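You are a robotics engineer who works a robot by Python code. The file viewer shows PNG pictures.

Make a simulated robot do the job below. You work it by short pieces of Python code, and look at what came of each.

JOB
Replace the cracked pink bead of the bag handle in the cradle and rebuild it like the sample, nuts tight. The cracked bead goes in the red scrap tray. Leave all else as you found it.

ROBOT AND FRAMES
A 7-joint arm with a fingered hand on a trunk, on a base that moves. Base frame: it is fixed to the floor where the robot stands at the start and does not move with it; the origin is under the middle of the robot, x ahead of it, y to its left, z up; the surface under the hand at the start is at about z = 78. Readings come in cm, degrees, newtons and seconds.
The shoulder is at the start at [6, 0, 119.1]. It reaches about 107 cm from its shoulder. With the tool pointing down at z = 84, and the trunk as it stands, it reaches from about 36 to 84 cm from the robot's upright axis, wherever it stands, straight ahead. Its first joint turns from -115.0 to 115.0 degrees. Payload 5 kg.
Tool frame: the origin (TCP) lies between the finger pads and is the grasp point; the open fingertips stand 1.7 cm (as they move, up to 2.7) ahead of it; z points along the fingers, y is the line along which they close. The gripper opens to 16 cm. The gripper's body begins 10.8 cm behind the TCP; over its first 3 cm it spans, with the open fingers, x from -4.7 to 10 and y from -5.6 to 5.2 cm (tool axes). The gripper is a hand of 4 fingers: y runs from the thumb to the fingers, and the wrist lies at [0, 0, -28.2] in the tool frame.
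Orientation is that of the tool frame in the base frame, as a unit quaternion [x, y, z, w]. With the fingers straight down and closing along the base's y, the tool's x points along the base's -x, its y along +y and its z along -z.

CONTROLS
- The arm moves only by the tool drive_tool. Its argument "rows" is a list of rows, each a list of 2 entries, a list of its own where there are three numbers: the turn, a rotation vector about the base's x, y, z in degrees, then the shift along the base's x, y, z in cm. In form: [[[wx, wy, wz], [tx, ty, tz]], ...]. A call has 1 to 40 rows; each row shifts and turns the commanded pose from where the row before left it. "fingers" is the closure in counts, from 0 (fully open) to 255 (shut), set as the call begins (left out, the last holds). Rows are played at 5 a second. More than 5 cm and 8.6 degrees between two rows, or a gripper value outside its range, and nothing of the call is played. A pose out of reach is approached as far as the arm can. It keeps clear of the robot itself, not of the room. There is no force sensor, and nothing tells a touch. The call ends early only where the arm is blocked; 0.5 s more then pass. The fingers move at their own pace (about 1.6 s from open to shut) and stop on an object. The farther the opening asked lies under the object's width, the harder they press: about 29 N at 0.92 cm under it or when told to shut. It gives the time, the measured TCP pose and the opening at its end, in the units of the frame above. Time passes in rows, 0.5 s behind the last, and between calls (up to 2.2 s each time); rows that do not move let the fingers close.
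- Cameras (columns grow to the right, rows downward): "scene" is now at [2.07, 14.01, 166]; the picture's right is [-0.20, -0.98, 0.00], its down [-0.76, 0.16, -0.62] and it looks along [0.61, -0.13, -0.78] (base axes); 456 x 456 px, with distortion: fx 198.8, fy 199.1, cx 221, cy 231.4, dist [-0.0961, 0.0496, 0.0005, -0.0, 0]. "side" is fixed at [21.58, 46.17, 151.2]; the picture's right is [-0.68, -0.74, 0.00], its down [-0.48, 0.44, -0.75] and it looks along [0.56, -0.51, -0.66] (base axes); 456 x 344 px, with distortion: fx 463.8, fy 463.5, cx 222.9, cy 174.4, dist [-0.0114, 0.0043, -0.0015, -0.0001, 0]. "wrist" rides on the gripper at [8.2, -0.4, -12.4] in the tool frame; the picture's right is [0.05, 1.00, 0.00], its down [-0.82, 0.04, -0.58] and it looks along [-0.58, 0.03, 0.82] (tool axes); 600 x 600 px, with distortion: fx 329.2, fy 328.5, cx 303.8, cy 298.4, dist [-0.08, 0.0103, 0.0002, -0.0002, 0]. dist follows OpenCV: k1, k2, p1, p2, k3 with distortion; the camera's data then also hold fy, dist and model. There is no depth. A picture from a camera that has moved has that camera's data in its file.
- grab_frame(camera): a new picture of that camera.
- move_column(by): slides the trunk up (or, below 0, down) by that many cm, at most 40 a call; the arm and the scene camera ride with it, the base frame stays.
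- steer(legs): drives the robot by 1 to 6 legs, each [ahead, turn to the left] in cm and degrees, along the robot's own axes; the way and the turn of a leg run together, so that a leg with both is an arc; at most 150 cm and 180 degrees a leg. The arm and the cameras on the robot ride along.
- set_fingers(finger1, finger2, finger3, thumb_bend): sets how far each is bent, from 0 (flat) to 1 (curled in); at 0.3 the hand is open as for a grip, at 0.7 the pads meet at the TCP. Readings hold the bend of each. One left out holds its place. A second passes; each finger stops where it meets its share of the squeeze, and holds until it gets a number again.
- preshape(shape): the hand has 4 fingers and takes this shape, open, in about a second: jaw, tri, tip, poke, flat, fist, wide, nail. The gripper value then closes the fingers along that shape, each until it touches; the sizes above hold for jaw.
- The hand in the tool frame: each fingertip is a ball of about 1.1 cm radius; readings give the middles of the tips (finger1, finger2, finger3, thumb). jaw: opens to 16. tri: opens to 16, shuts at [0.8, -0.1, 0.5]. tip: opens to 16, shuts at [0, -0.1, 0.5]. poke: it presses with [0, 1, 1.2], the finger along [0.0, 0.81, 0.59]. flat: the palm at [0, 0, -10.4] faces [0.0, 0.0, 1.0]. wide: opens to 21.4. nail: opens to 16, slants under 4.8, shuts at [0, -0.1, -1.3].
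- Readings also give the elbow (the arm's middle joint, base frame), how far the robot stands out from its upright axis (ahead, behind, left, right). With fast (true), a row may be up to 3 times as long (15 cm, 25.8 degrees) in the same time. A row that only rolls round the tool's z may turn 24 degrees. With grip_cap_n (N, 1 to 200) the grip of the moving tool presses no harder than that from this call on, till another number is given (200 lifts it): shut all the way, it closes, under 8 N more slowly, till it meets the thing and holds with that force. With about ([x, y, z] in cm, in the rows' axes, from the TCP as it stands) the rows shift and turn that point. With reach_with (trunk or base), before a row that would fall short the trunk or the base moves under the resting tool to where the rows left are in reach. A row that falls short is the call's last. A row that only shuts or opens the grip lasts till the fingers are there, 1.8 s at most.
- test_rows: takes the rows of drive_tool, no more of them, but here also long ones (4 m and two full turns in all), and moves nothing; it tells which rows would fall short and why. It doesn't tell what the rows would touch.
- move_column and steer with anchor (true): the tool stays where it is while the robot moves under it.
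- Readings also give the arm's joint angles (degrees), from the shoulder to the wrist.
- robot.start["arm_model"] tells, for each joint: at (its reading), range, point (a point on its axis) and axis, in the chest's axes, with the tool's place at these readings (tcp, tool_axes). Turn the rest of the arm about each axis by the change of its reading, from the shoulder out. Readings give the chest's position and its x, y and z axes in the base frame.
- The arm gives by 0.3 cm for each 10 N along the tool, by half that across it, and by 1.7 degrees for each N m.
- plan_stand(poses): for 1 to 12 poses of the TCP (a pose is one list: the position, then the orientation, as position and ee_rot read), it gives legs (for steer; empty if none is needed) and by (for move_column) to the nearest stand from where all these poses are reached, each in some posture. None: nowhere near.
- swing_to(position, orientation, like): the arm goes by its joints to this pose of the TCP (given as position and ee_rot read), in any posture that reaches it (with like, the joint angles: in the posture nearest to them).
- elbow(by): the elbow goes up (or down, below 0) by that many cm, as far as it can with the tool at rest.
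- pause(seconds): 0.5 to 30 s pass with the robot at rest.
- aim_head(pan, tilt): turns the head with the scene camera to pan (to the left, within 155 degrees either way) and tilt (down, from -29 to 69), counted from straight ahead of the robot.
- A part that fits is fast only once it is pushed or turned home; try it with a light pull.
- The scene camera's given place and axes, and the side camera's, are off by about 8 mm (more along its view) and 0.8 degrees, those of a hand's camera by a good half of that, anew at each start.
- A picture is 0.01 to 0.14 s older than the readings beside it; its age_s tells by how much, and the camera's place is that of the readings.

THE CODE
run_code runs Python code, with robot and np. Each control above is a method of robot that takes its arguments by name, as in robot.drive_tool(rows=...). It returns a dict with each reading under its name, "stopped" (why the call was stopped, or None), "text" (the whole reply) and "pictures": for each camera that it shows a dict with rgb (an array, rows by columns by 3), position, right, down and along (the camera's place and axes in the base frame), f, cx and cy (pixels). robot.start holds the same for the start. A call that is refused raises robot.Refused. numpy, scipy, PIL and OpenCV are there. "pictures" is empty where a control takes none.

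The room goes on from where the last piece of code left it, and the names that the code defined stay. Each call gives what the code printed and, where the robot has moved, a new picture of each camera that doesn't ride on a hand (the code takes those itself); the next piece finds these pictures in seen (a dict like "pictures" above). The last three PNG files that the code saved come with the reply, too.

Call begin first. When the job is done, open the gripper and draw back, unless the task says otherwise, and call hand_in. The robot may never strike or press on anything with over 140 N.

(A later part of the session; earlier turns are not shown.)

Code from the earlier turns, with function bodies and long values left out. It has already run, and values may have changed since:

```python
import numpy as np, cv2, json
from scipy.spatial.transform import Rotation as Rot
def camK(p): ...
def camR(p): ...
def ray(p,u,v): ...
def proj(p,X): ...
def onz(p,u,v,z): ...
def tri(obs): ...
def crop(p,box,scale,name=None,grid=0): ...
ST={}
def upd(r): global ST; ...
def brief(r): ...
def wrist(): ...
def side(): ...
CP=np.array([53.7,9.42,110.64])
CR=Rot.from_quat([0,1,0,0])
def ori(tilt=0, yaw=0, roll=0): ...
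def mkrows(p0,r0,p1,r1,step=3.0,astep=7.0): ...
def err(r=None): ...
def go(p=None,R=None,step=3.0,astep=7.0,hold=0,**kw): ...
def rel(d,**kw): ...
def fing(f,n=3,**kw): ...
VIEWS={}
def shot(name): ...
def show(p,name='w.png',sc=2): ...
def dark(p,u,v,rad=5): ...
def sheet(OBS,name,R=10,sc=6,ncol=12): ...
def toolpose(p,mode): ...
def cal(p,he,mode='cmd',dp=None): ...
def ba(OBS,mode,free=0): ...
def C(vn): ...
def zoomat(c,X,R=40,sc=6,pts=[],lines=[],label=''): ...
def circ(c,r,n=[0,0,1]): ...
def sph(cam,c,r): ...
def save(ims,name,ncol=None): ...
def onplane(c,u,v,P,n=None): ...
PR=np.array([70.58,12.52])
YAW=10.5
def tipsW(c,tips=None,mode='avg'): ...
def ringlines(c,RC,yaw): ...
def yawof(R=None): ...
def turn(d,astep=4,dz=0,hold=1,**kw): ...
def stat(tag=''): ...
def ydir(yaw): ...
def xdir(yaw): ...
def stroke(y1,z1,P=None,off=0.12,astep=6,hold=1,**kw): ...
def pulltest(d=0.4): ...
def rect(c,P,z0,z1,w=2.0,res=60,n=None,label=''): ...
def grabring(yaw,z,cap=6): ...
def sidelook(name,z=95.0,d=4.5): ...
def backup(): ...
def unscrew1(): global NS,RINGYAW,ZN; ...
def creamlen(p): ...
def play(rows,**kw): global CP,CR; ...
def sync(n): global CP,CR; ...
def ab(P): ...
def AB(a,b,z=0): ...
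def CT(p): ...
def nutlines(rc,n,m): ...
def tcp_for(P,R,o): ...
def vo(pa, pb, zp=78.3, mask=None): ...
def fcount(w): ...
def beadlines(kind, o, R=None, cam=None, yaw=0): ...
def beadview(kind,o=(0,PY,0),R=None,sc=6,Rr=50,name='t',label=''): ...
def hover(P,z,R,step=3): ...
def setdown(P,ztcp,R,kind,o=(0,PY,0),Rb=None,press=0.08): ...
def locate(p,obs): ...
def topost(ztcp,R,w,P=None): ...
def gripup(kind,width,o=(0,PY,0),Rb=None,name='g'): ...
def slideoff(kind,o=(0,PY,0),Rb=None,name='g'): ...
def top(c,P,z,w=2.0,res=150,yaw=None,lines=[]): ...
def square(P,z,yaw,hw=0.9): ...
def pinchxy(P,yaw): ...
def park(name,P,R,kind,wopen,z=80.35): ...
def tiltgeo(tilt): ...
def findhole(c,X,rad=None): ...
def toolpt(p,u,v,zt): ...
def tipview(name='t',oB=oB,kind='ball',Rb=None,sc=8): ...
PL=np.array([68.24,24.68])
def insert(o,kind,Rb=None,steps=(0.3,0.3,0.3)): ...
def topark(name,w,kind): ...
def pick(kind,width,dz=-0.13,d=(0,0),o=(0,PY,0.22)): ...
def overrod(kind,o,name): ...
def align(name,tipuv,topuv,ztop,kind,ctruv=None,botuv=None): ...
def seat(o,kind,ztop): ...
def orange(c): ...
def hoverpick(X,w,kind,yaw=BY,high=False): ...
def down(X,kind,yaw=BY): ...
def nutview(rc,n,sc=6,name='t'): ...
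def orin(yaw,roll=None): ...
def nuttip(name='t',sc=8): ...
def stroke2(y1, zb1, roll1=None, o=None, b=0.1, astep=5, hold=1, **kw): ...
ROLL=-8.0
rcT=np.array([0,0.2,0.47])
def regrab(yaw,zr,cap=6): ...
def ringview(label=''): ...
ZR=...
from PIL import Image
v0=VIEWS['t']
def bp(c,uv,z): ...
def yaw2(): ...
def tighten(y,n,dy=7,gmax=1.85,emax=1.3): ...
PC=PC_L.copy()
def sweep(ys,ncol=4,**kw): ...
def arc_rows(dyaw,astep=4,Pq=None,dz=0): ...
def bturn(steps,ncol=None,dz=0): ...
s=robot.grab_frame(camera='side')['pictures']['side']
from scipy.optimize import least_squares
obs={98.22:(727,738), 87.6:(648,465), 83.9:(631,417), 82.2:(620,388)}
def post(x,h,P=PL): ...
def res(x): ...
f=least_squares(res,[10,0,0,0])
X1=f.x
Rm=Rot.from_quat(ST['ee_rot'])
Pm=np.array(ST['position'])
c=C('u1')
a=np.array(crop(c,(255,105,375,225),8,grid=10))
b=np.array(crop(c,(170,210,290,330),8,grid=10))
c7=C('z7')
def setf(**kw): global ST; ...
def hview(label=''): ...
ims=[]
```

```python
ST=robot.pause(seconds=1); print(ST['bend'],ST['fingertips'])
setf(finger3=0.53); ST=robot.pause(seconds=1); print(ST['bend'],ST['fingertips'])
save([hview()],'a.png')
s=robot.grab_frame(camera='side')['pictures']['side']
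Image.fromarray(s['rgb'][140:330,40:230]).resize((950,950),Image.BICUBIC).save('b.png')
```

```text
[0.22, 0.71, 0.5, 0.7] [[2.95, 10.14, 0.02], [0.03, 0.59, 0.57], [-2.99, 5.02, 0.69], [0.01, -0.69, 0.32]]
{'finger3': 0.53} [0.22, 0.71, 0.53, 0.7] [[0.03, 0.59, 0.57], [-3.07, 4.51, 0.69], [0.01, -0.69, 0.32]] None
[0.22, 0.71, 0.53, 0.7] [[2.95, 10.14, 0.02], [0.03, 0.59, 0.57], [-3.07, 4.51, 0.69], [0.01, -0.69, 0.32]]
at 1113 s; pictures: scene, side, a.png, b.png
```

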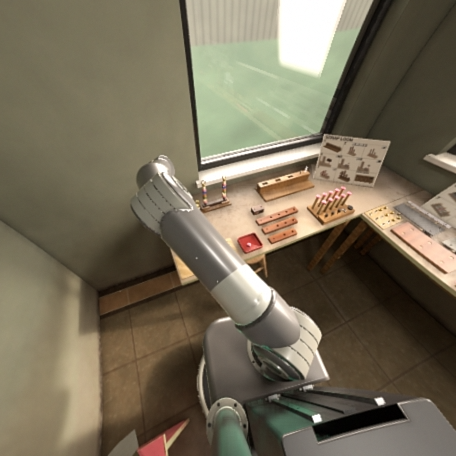

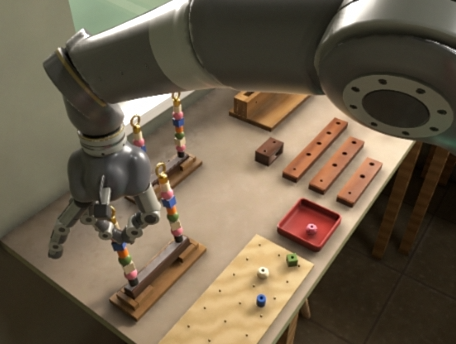

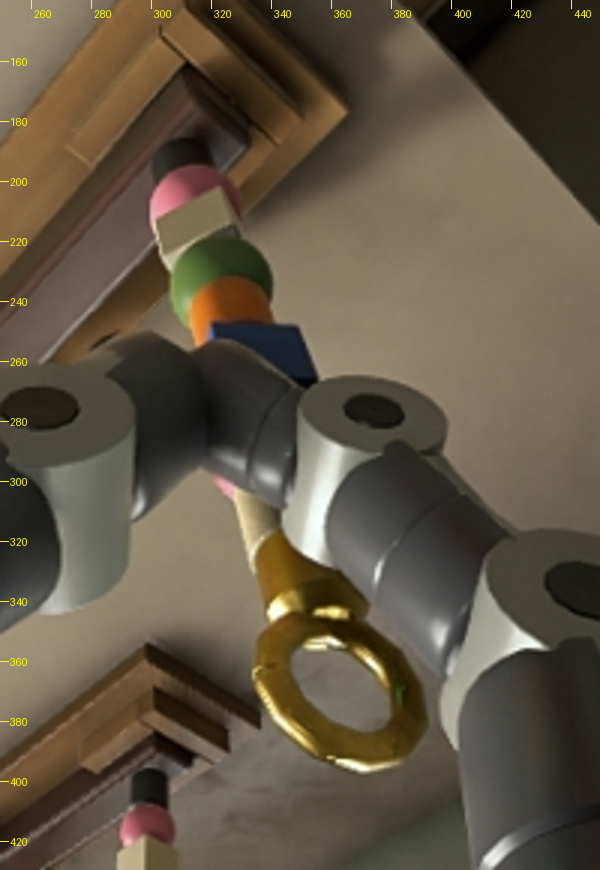

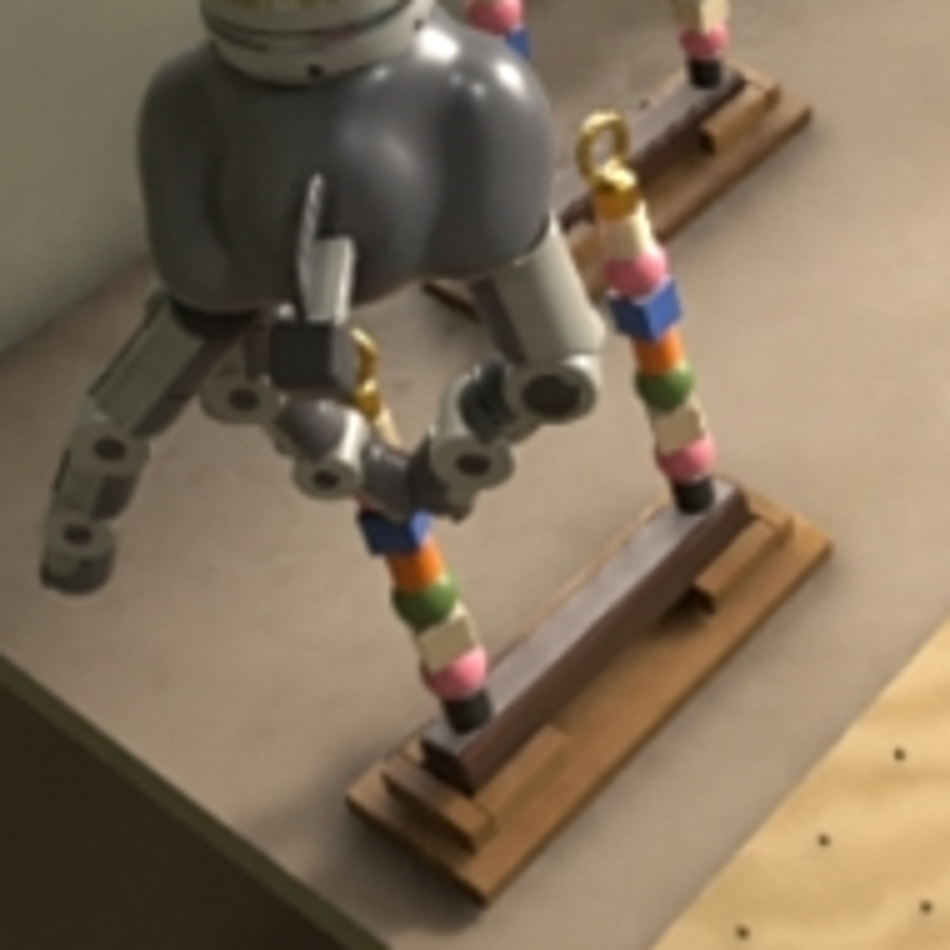

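```python
setf(finger3=0.555); ST=robot.pause(seconds=0.6); print(ST['fingertips'][2])
def sview():
    s=robot.grab_frame(camera='side')['pictures']['side']
    return np.array(Image.fromarray(s['rgb'][150:324,95:215]).resize((600,870),Image.BICUBIC))
ims=[hview()]
for i in range(2):
    rel(-0.45*xdir(YAW),step=0.15,hold=1); stat(); print(ST['fingertips'][2],ST['bend']); ims.append(hview())
save(ims,'a.png')
```

```text
{'finger3': 0.555} [0.22, 0.71, 0.55, 0.7] [[0.03, 0.59, 0.57], [-3.03, 4.11, 0.72], [0.01, -0.69, 0.32]] None
[-3.03, 4.11, 0.72]
 yaw -40.0 cp [67.71 24.4  95.4 ] e [-0.02  0.06  0.03] [-0.07  0.14  0.01] w 9.63 tips [0.02, 0.69, 0.64] [0.01, -0.69, 0.32] q7 -67.3
[-3.03, 4.11, 0.72] [0.22, 0.71, 0.55, 0.7]
 yaw -40.0 cp [67.27 24.32 95.4 ] e [-0.1  -0.01 -0.04] [-0.07  0.14  0.01] w 9.61 tips [0.02, 0.83, 0.68] [-0.02, -0.58, 0.2] q7 -67.2
[-3.03, 4.11, 0.72] [0.22, 0.71, 0.55, 0.7]
at 1116 s; pictures: scene, side, a.png
```

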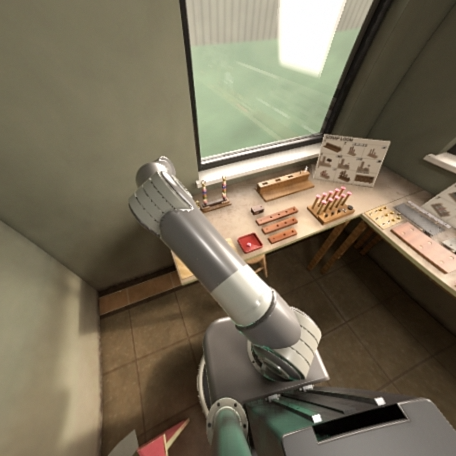

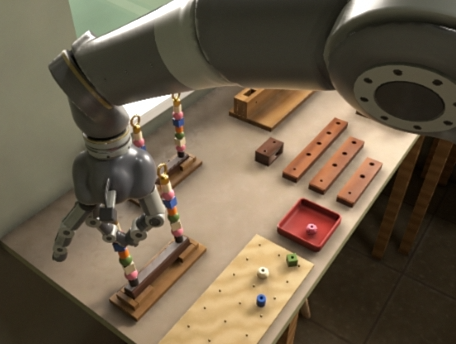

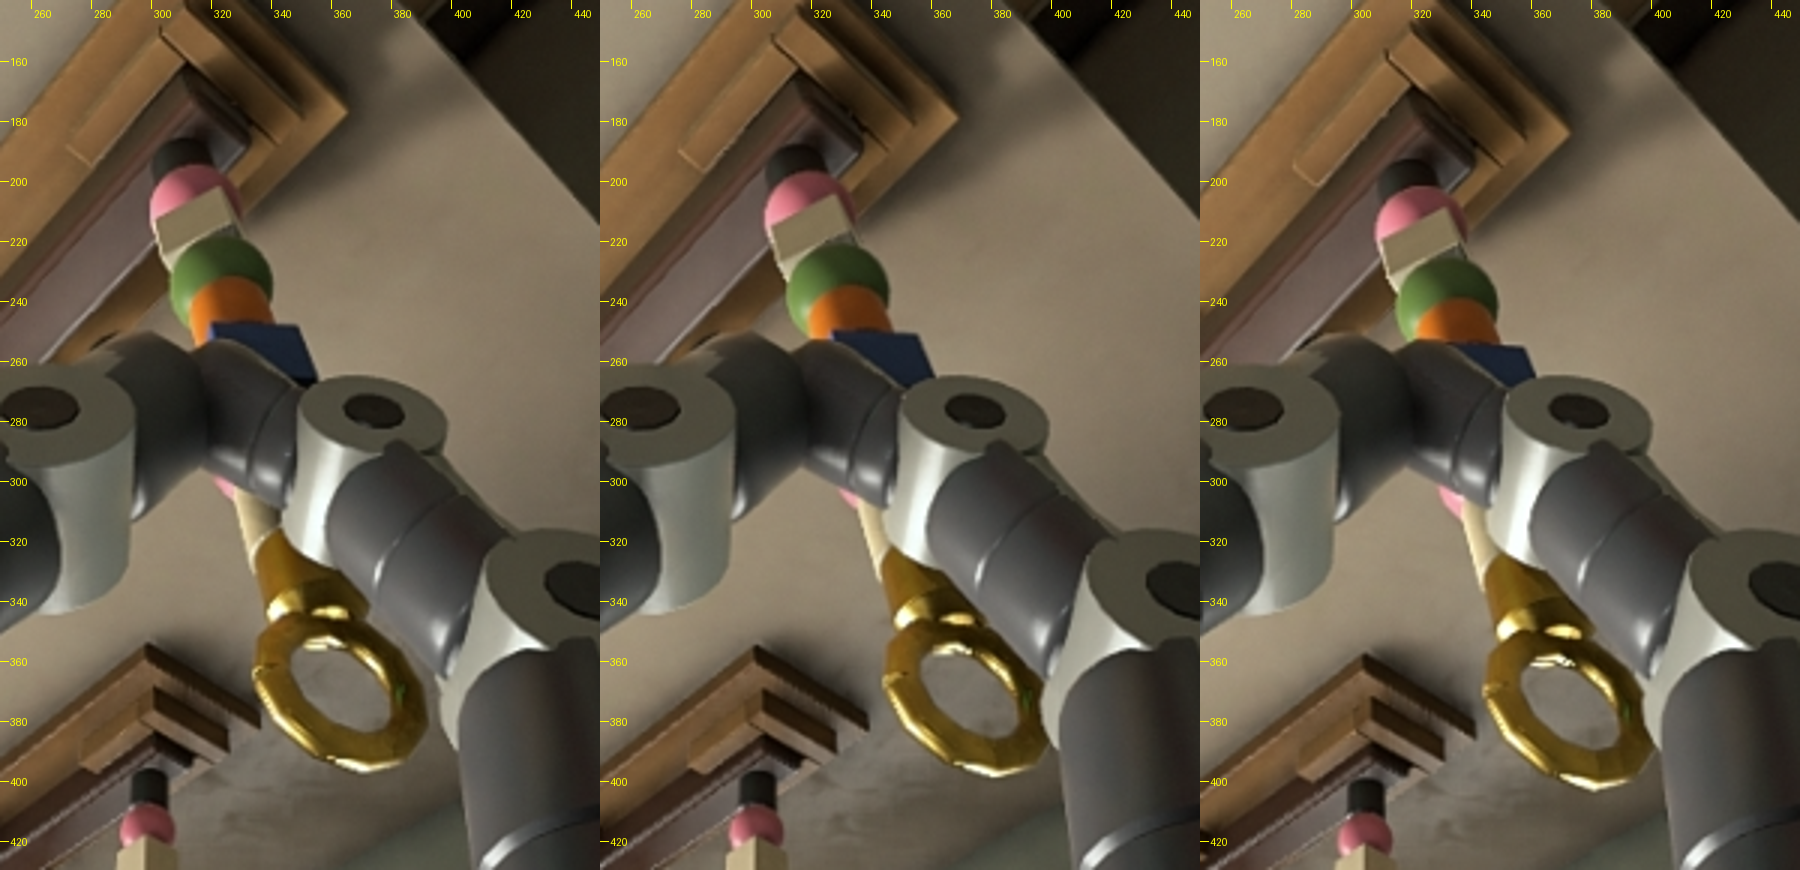

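```python
ims=[]
for i in range(3):
    rel(-0.45*xdir(YAW)+[0,0,-0.1],step=0.15,hold=1); stat(); print(ST['fingertips'][2],ST['bend']); ims.append(hview())
save(ims,'a.png'); save([sview()],'b.png')
```

```text
yaw -40.0 cp [66.83 24.24 95.3 ] e [ 0.05  0.04 -0.02] [-0.07  0.14  0.01] w 9.47 tips [0.05, 0.89, 0.79] [-0.03, -0.5, 0.13] q7 -67.1
[-3.03, 4.11, 0.72] [0.22, 0.7, 0.55, 0.71]
 yaw -40.0 cp [66.39 24.16 95.2 ] e [ 0.12  0.1  -0.04] [-0.07  0.14  0.01] w 9.48 tips [0.04, 0.83, 0.73] [-0.03, -0.5, 0.13] q7 -66.9
[-3.03, 4.11, 0.72] [0.22, 0.7, 0.55, 0.71]
 yaw -40.0 cp [65.95 24.08 95.1 ] e [ 0.03  0.11 -0.07] [-0.07  0.14  0.01] w 9.48 tips [0.04, 0.83, 0.73] [-0.03, -0.5, 0.13] q7 -66.8
[-3.03, 4.11, 0.72] [0.22, 0.7, 0.55, 0.71]
at 1120 s; pictures: scene, side, a.png, b.png
```

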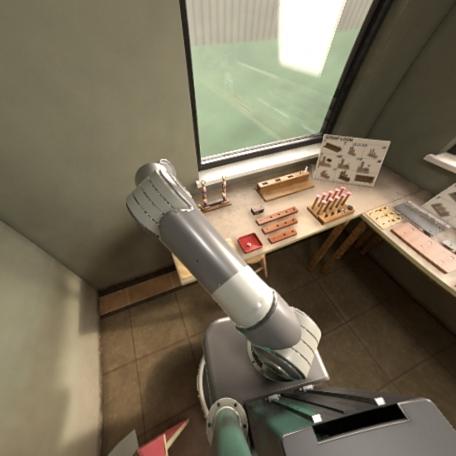

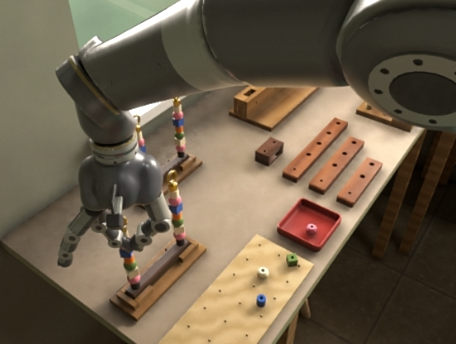

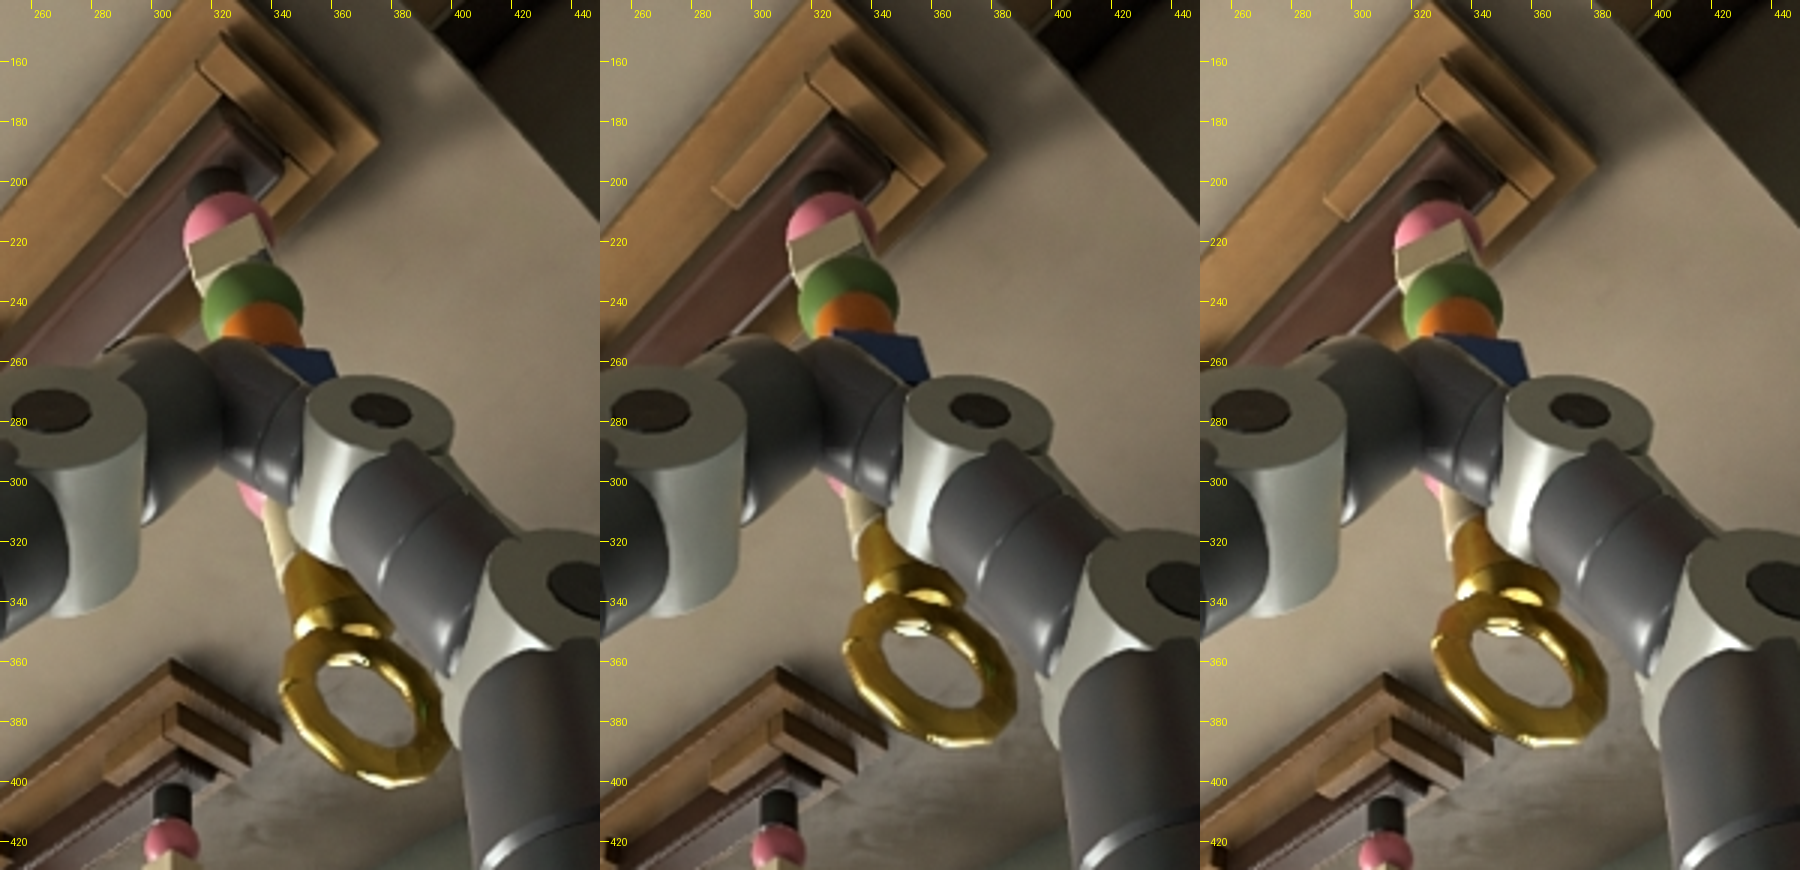

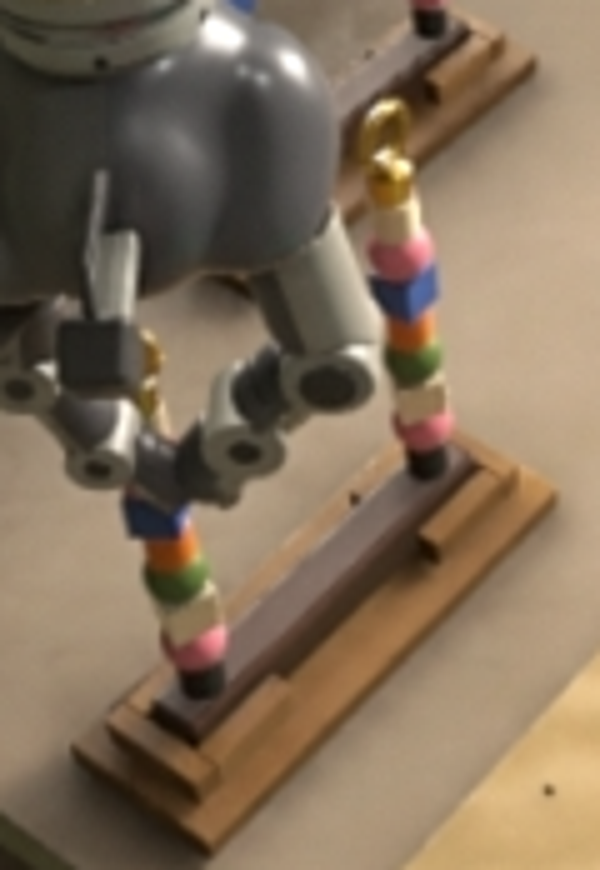

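```python
ims=[]
rel(-0.55*xdir(YAW),step=0.15,hold=1); stat(); ims.append(hview())
setf(finger3=0.2); ST=robot.pause(seconds=2.5); print(ST['fingertips']); ims.append(hview())
rel(-2.0*xdir(-40),step=0.4,hold=1); stat(); ims.append(hview())
save(ims,'a.png'); save([sview()],'b.png')
```

```text
yaw -40.0 cp [65.41 23.98 95.1 ] e [ 0.02  0.08 -0.08] [-0.07  0.14  0.01] w 9.48 tips [0.04, 0.83, 0.73] [-0.03, -0.5, 0.13] q7 -66.7
{'finger3': 0.2} [0.22, 0.7, 0.38, 0.71] [[0.04, 0.83, 0.73], [-3.05, 7.51, 0.54], [-0.03, -0.5, 0.13]] None
[[2.95, 10.14, 0.02], [0.04, 0.83, 0.73], [-3.05, 10.24, 0.03], [-0.03, -0.5, 0.13]]
 yaw -40.0 cp [63.88 25.27 95.1 ] e [-0.02  0.09 -0.03] [-0.07  0.14  0.01] w 9.48 tips [0.04, 0.83, 0.73] [-0.03, -0.5, 0.13] q7 -65.8
at 1126 s; pictures: scene, side, a.png, b.png
```

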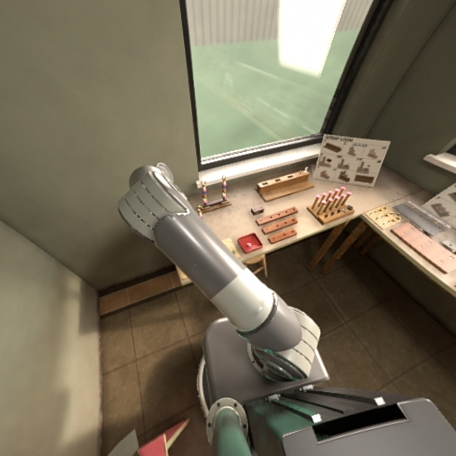

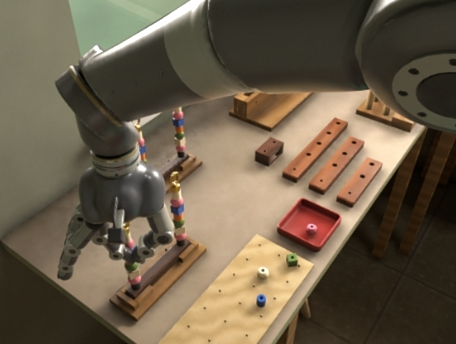

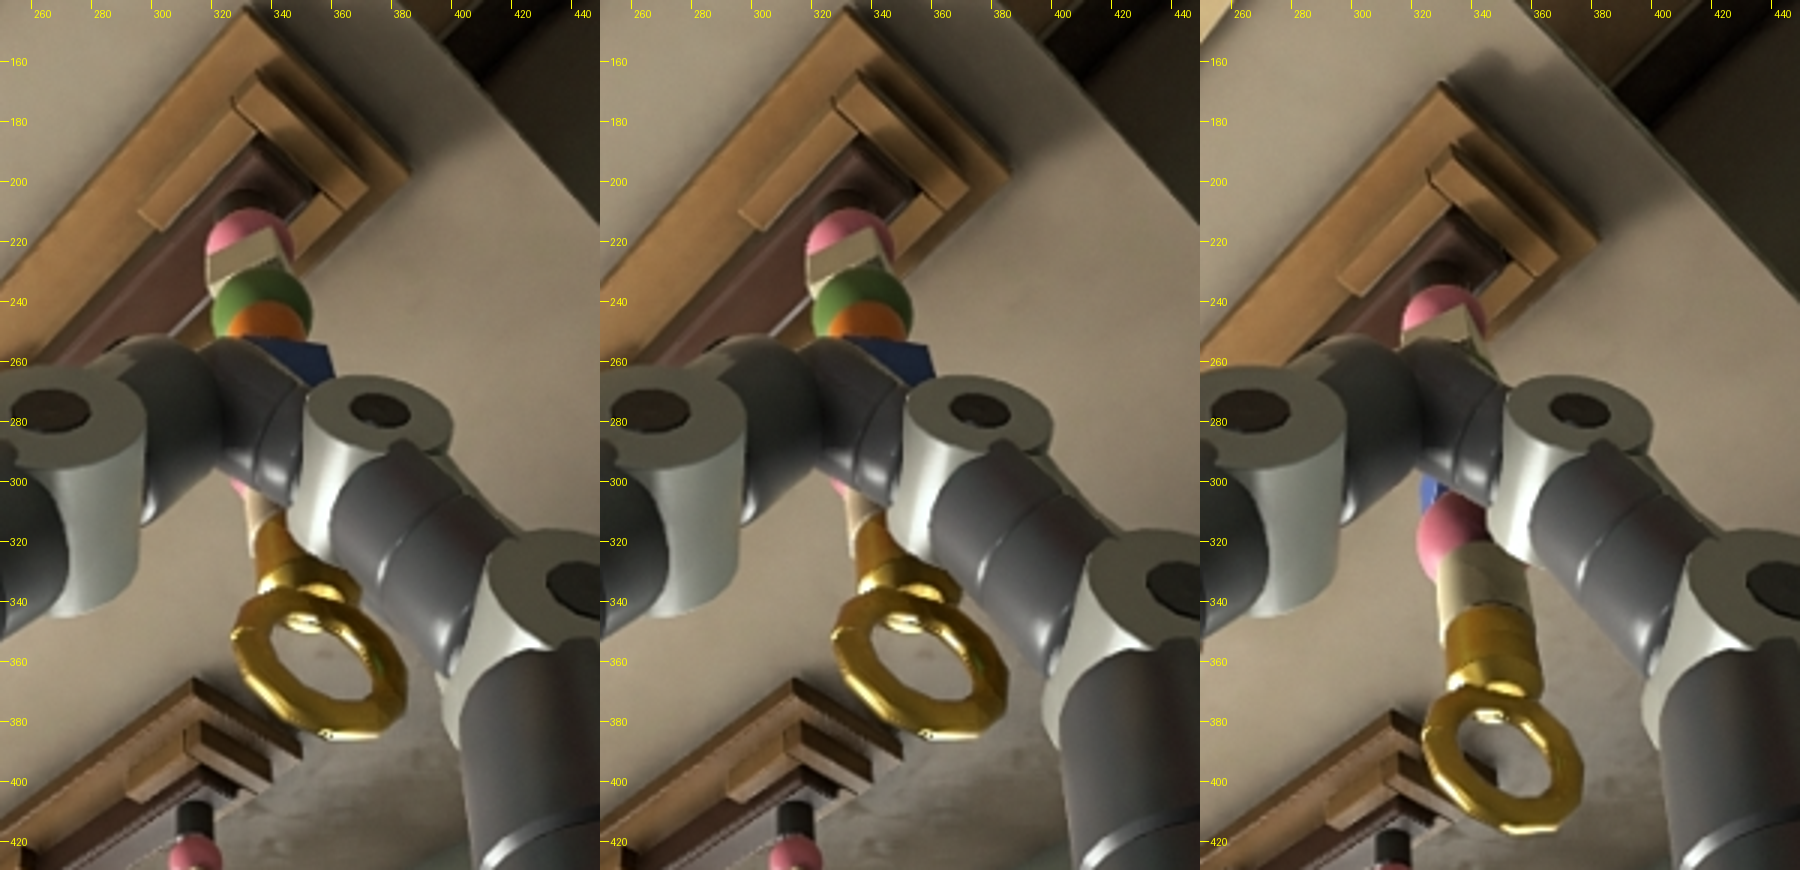

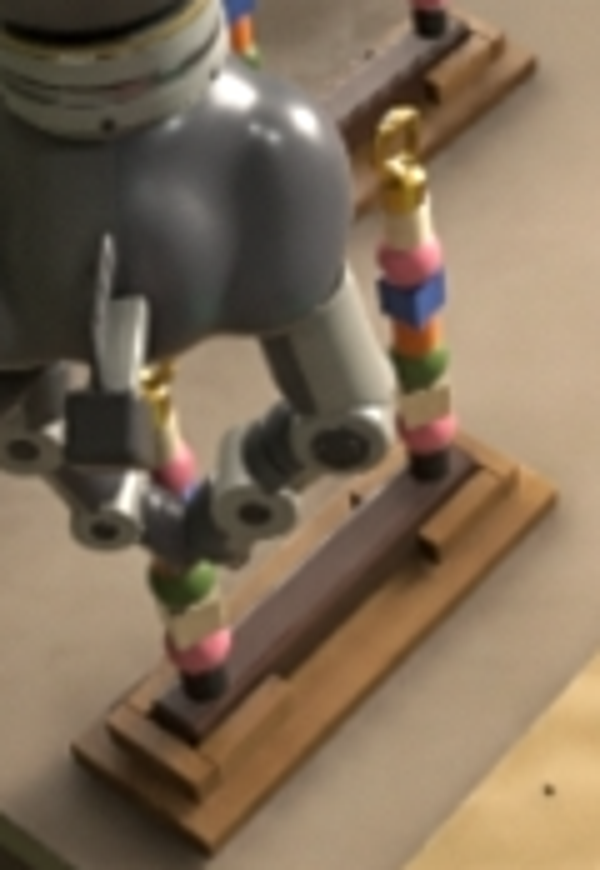

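```python
rel(-1.5*xdir(-40),step=0.75); go([CP[0],CP[1],104],step=2)
fing(fcount(3.6),n=8,grip_cap_n=15); stat(); print(ST['fingertips'],ST['shape'])
c=sidelook('z8',95.0,5.4); print(ST['joint angles'],ST['elbow'])
save([rect(c,PL,78,100.5,res=45,label='L'),rect(C('z7'),PL,78,100.5,res=45,label='L before'),rect(c,PR,78,100.5,res=45,label='R'),rect(C('z7'),PR,78,100.5,res=45,label='R before')],'a.png')
Image.fromarray(c['rgb']).resize((900,900)).save('b.png')
```

```text
yaw -40.0 cp [ 62.73  26.23 104.  ] e [0.02 0.04 0.08] [-0.07  0.14  0.01] w 3.54 tips [-0.04, 2.82, 0.59] [-0.06, -3.17, 0.45] q7 -65.3
[[3.01, 12.48, -1.45], [-0.04, 2.82, 0.59], [-2.98, 12.42, -1.44], [-0.06, -3.17, 0.45]] tip
[-42.9, 36.5, -14.2, 129.7, 31.3, -44.6, -74.8] [25.67, 17.12, 147.99]
at 1135 s; pictures: scene, side, a.png, b.png
```

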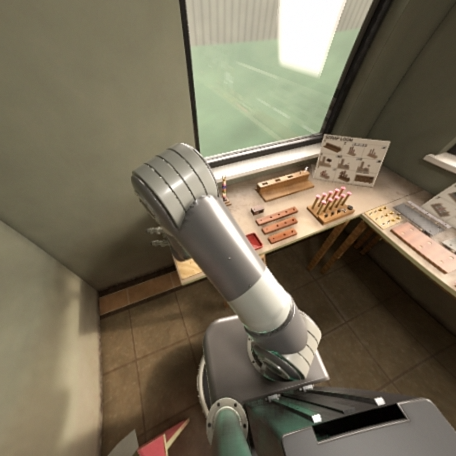

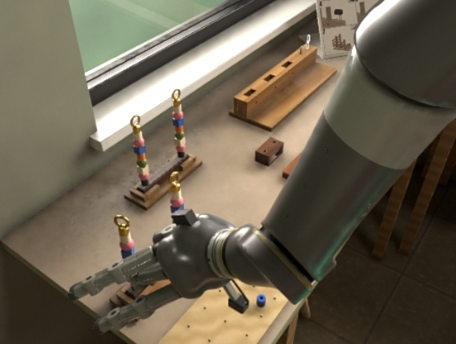

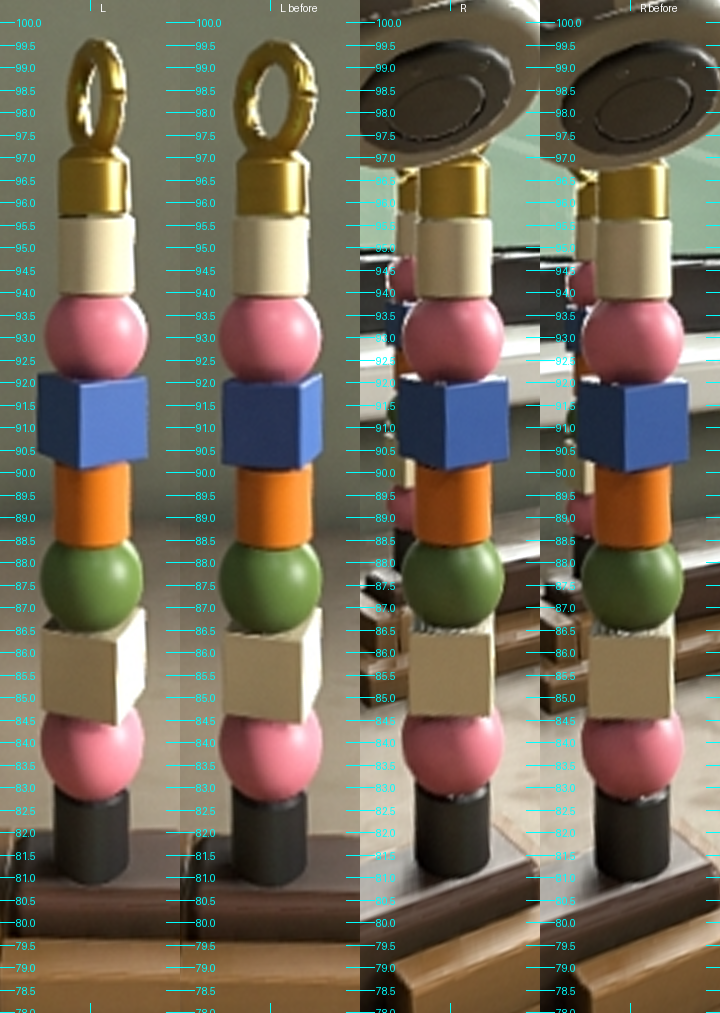

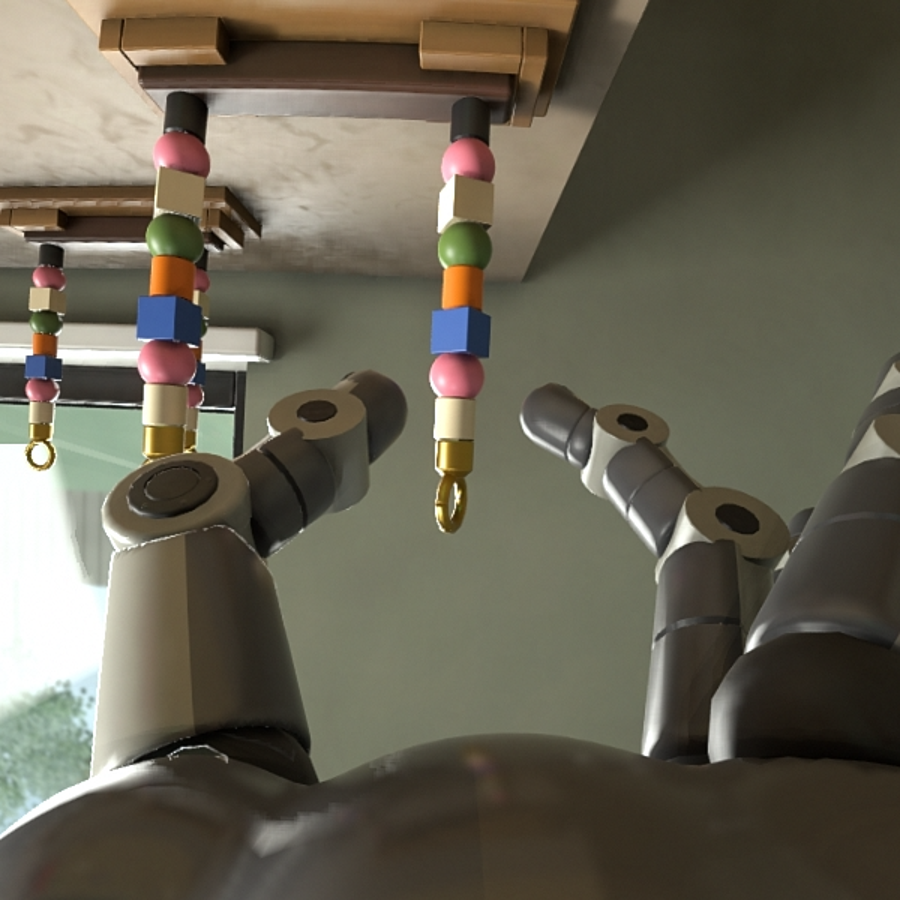

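```python
backup(); go([PL[0],PL[1],101.8],hold=0); YREF=-30
zc=(CP+CR.apply(rcT))[2]
stroke2(33,zc,roll1=ROLL,o=rcT,astep=8.2,hold=0)
Tq=tcp_for(PC+0.1*ydir(33)+[0,0,ZR],orin(33),rcT); go(Tq,orin(33),step=1.2,hold=2); stat('at')
ims=[ringview('open'),zoomat(CT(v0),[0,0,1.6],(40,55),5,label='L ref')]
save(ims,'a.png')
```

```text
at yaw 33.0 cp [68.3  24.41 98.66] e [-0.04 -0.07 -0.06] [-0.01 -0.34  0.04] w 3.58 tips [-0.04, 2.82, 0.59] [-0.06, -3.17, 0.45] q7 -139.6
at 1141 s; pictures: scene, side, a.png
```

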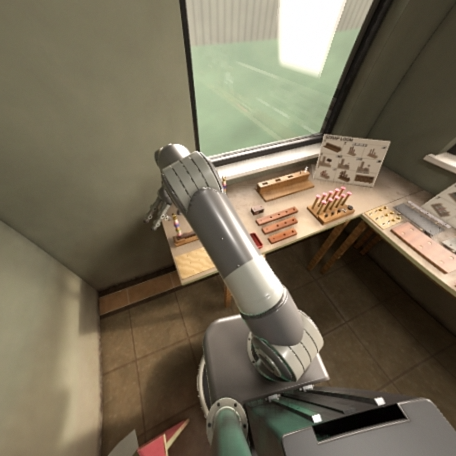

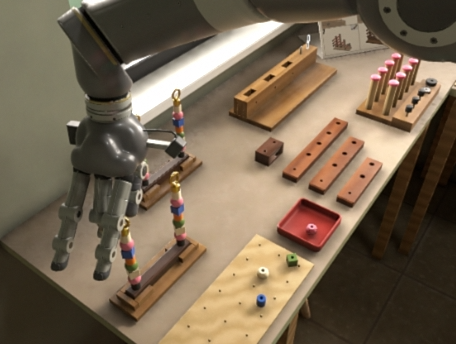

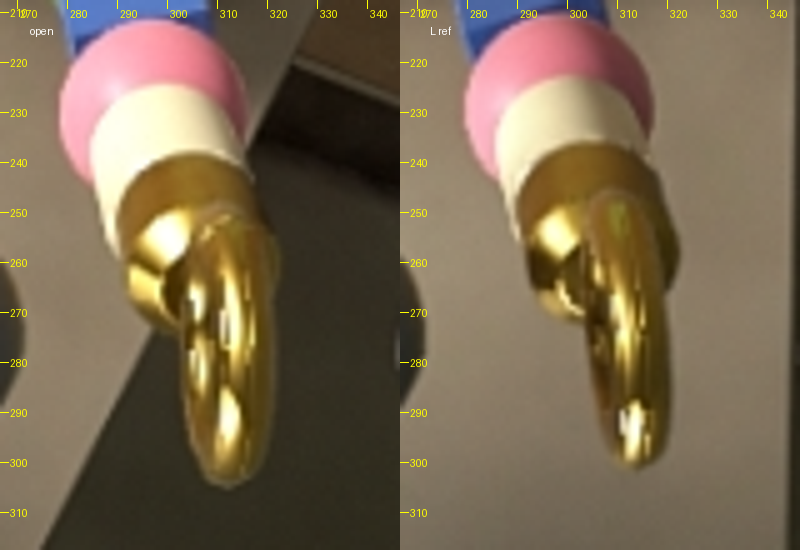

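```python
def gsweep(ys,ncol=5,gmax=1.9,emax=1.15):
    ims=[]
    for y in ys:
        stroke2(y,ZR,o=rcT,astep=4,hold=1); e=err(); g=ST['fingertips'][1][1]-ST['fingertips'][3][1]
        print('%d: tq %.2f gap %.2f'%(y,e[1][2],g),np.round(e[0],2))
        shot('t'); ims.append(zoomat(CT(VIEWS['t']),[0,0,3.2],(40,75),3,label='%d'%y))
        if g>gmax or abs(e[1][2])>emax or g<1.15: print('guard'); break
    save(ims,'a.png',min(ncol,len(ims))); return y
fing(226,n=2,grip_cap_n=6); fing(255,n=5,grip_cap_n=6); fing(255,n=3,grip_cap_n=25); stat('25N')
yy=gsweep([20,5,-10,-25,-40])
```

```text
25N yaw 33.0 cp [68.3  24.41 98.66] e [-0.18  0.06  0.  ] [ 0.29 -0.13 -0.04] w 0.0 tips [-0.12, 0.66, 0.55] [-0.08, -0.93, 0.31] q7 -139.8
20: tq 0.19 gap 1.59 [-0.18  0.08  0.01]
5: tq -0.08 gap 1.59 [-0.14  0.11  0.01]
-10: tq 0.13 gap 1.59 [0.04 0.09 0.12]
-25: tq 0.22 gap 1.60 [0.09 0.08 0.11]
-40: tq 0.16 gap 1.58 [0.08 0.04 0.15]
at 1152 s; pictures: scene, side, a.png
```

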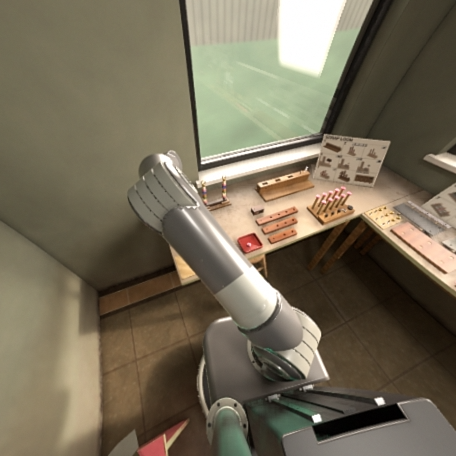

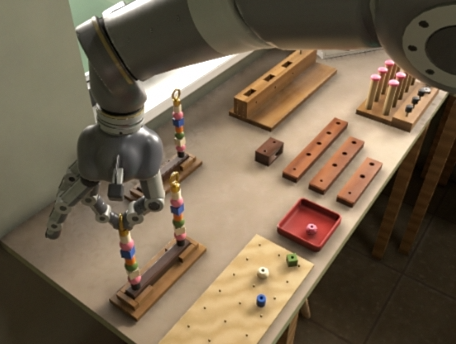

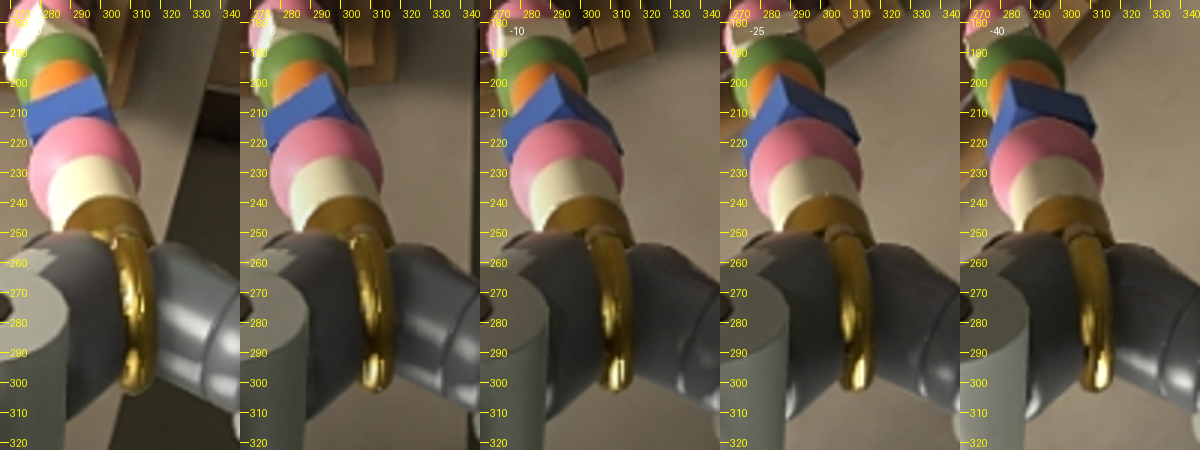

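```python
YREF=-80
yy=gsweep([-55,-70,-85,-100,-115])
```

```text
-55: tq 0.67 gap 1.58 [0.06 0.04 0.15]
-70: tq 0.41 gap 1.58 [0.04 0.02 0.04]
-85: tq 0.62 gap 1.58 [0.08 0.03 0.05]
-100: tq 0.01 gap 0.80 [-0.23  0.32 -0.05]
guard
at 1158 s; pictures: scene, side, a.png
```

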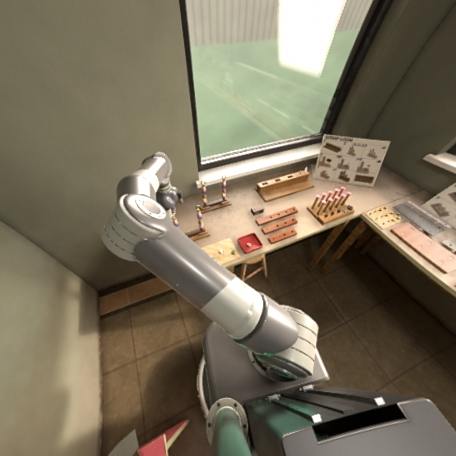

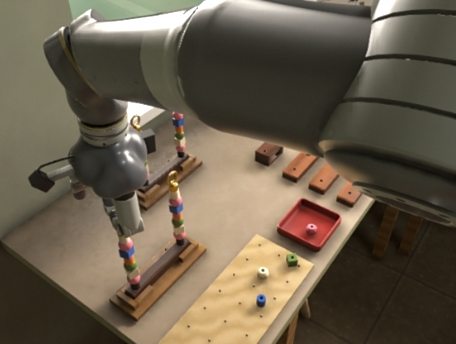

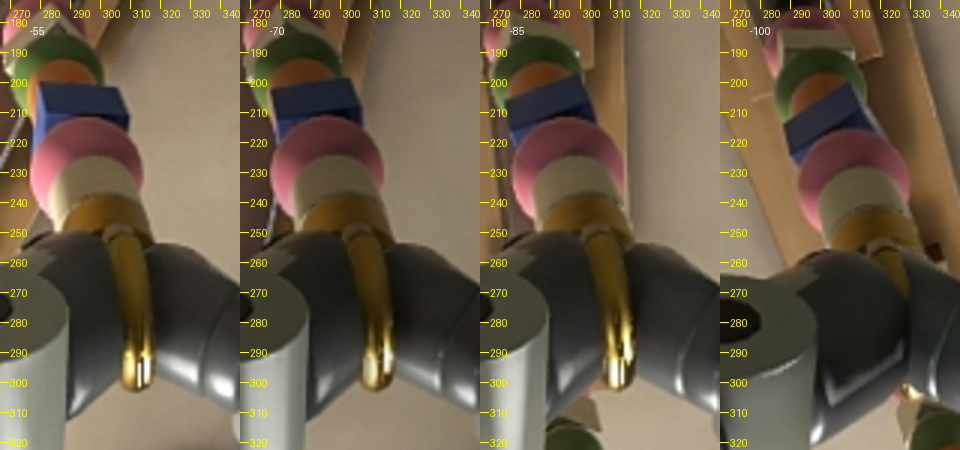

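```python
stat(); print(ST['fingertips'],ST['bend'],ST['joint angles'],ST['elbow'],ST['chest position'])
shot('u2'); c=C('u2')
save([np.array(crop(c,(230,150,400,360),5,grid=10))],'a.png'); save([sview()],'b.png')
```

```text
yaw -100.0 cp [68.05 24.58 98.66] e [-0.23  0.32 -0.05] [0.28 1.71 0.01] w 0.0 tips [-0.02, 0.69, 0.52] [0.03, -0.11, -0.35] q7 -15.9
[[2.95, 9.52, 0.4], [-0.02, 0.69, 0.52], [-3.06, 9.54, 0.37], [0.03, -0.11, -0.35]] [0.27, 0.71, 0.27, 0.74] [-56.8, 56.7, -56.7, 80.9, 27.7, 73.4, -15.9] [27.13, 26.26, 138.39] [0.02, 0.01, 119.17]
at 1161 s; pictures: a.png, b.png
```

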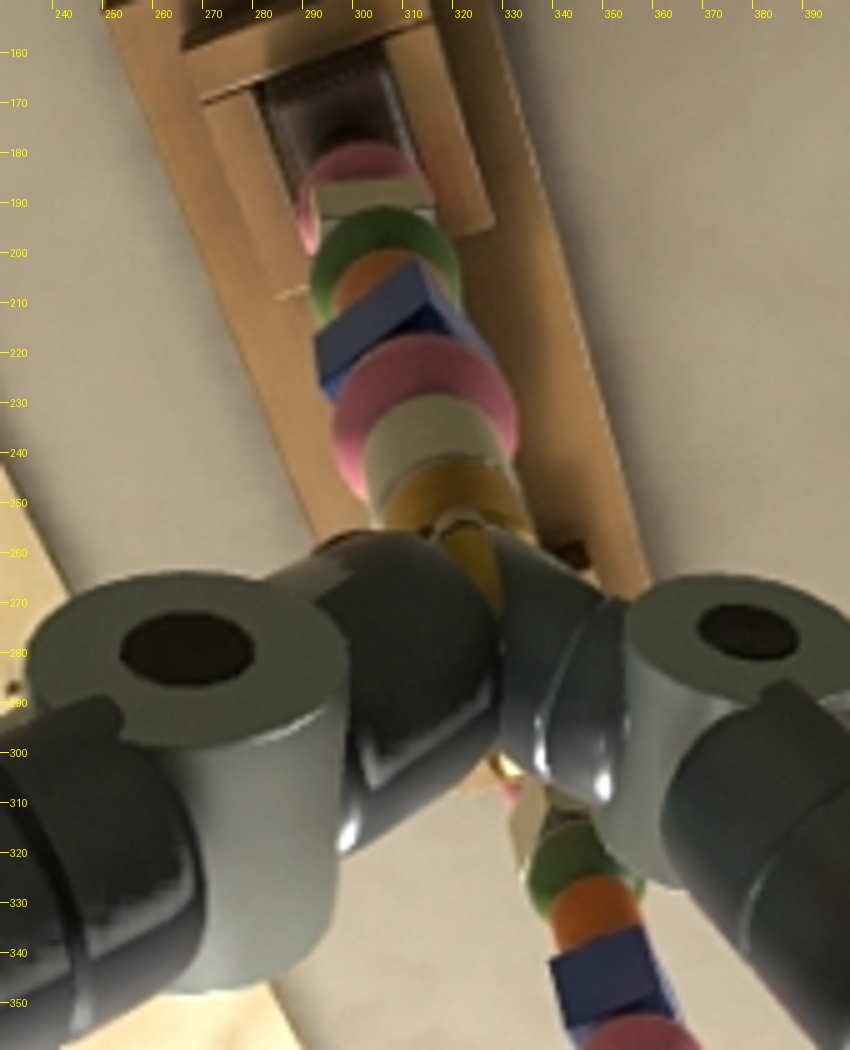

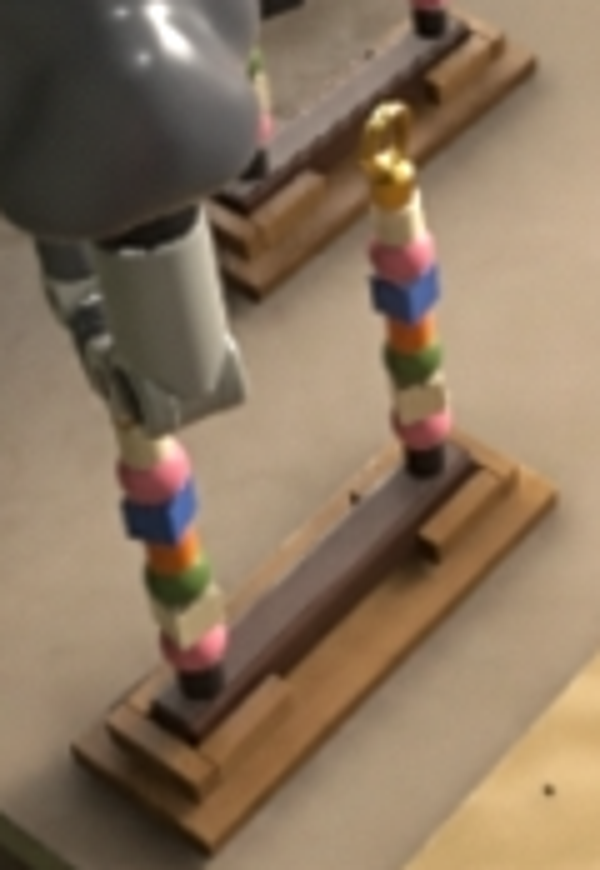

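```python
def hv2():
    shot('t'); return np.array(crop(VIEWS['t'],(230,150,400,360),4,grid=10))
ims=[]
setf(thumb_bend=0.69); stat(); ims.append(hv2())
setf(thumb_bend=0.62); ST=robot.pause(seconds=0.6); stat(); ims.append(hv2())
save(ims,'a.png'); save([sview()],'b.png')
```

```text
{'thumb_bend': 0.69} [0.27, 0.71, 0.27, 0.69] [[0.05, 0.82, 0.64], [-3.06, 9.54, 0.37], [0.03, -1.47, 0.33]] None
 yaw -100.0 cp [68.05 24.58 98.66] e [-0.2   0.38  0.05] [ 0.7   1.75 -0.05] w 9.91 tips [0.05, 0.82, 0.64] [0.03, -1.47, 0.33] q7 -15.9
{'thumb_bend': 0.62} [0.27, 0.71, 0.27, 0.62] [[0.05, 0.82, 0.64], [-3.06, 9.54, 0.37], [-0.02, -2.73, 0.4]] None
 yaw -100.0 cp [68.05 24.58 98.66] e [-0.21  0.39  0.05] [0.69 1.76 0.03] w 11.14 tips [0.05, 0.82, 0.64] [-0.02, -2.73, 0.4] q7 -16.0
at 1167 s; pictures: scene, side, a.png, b.png
```

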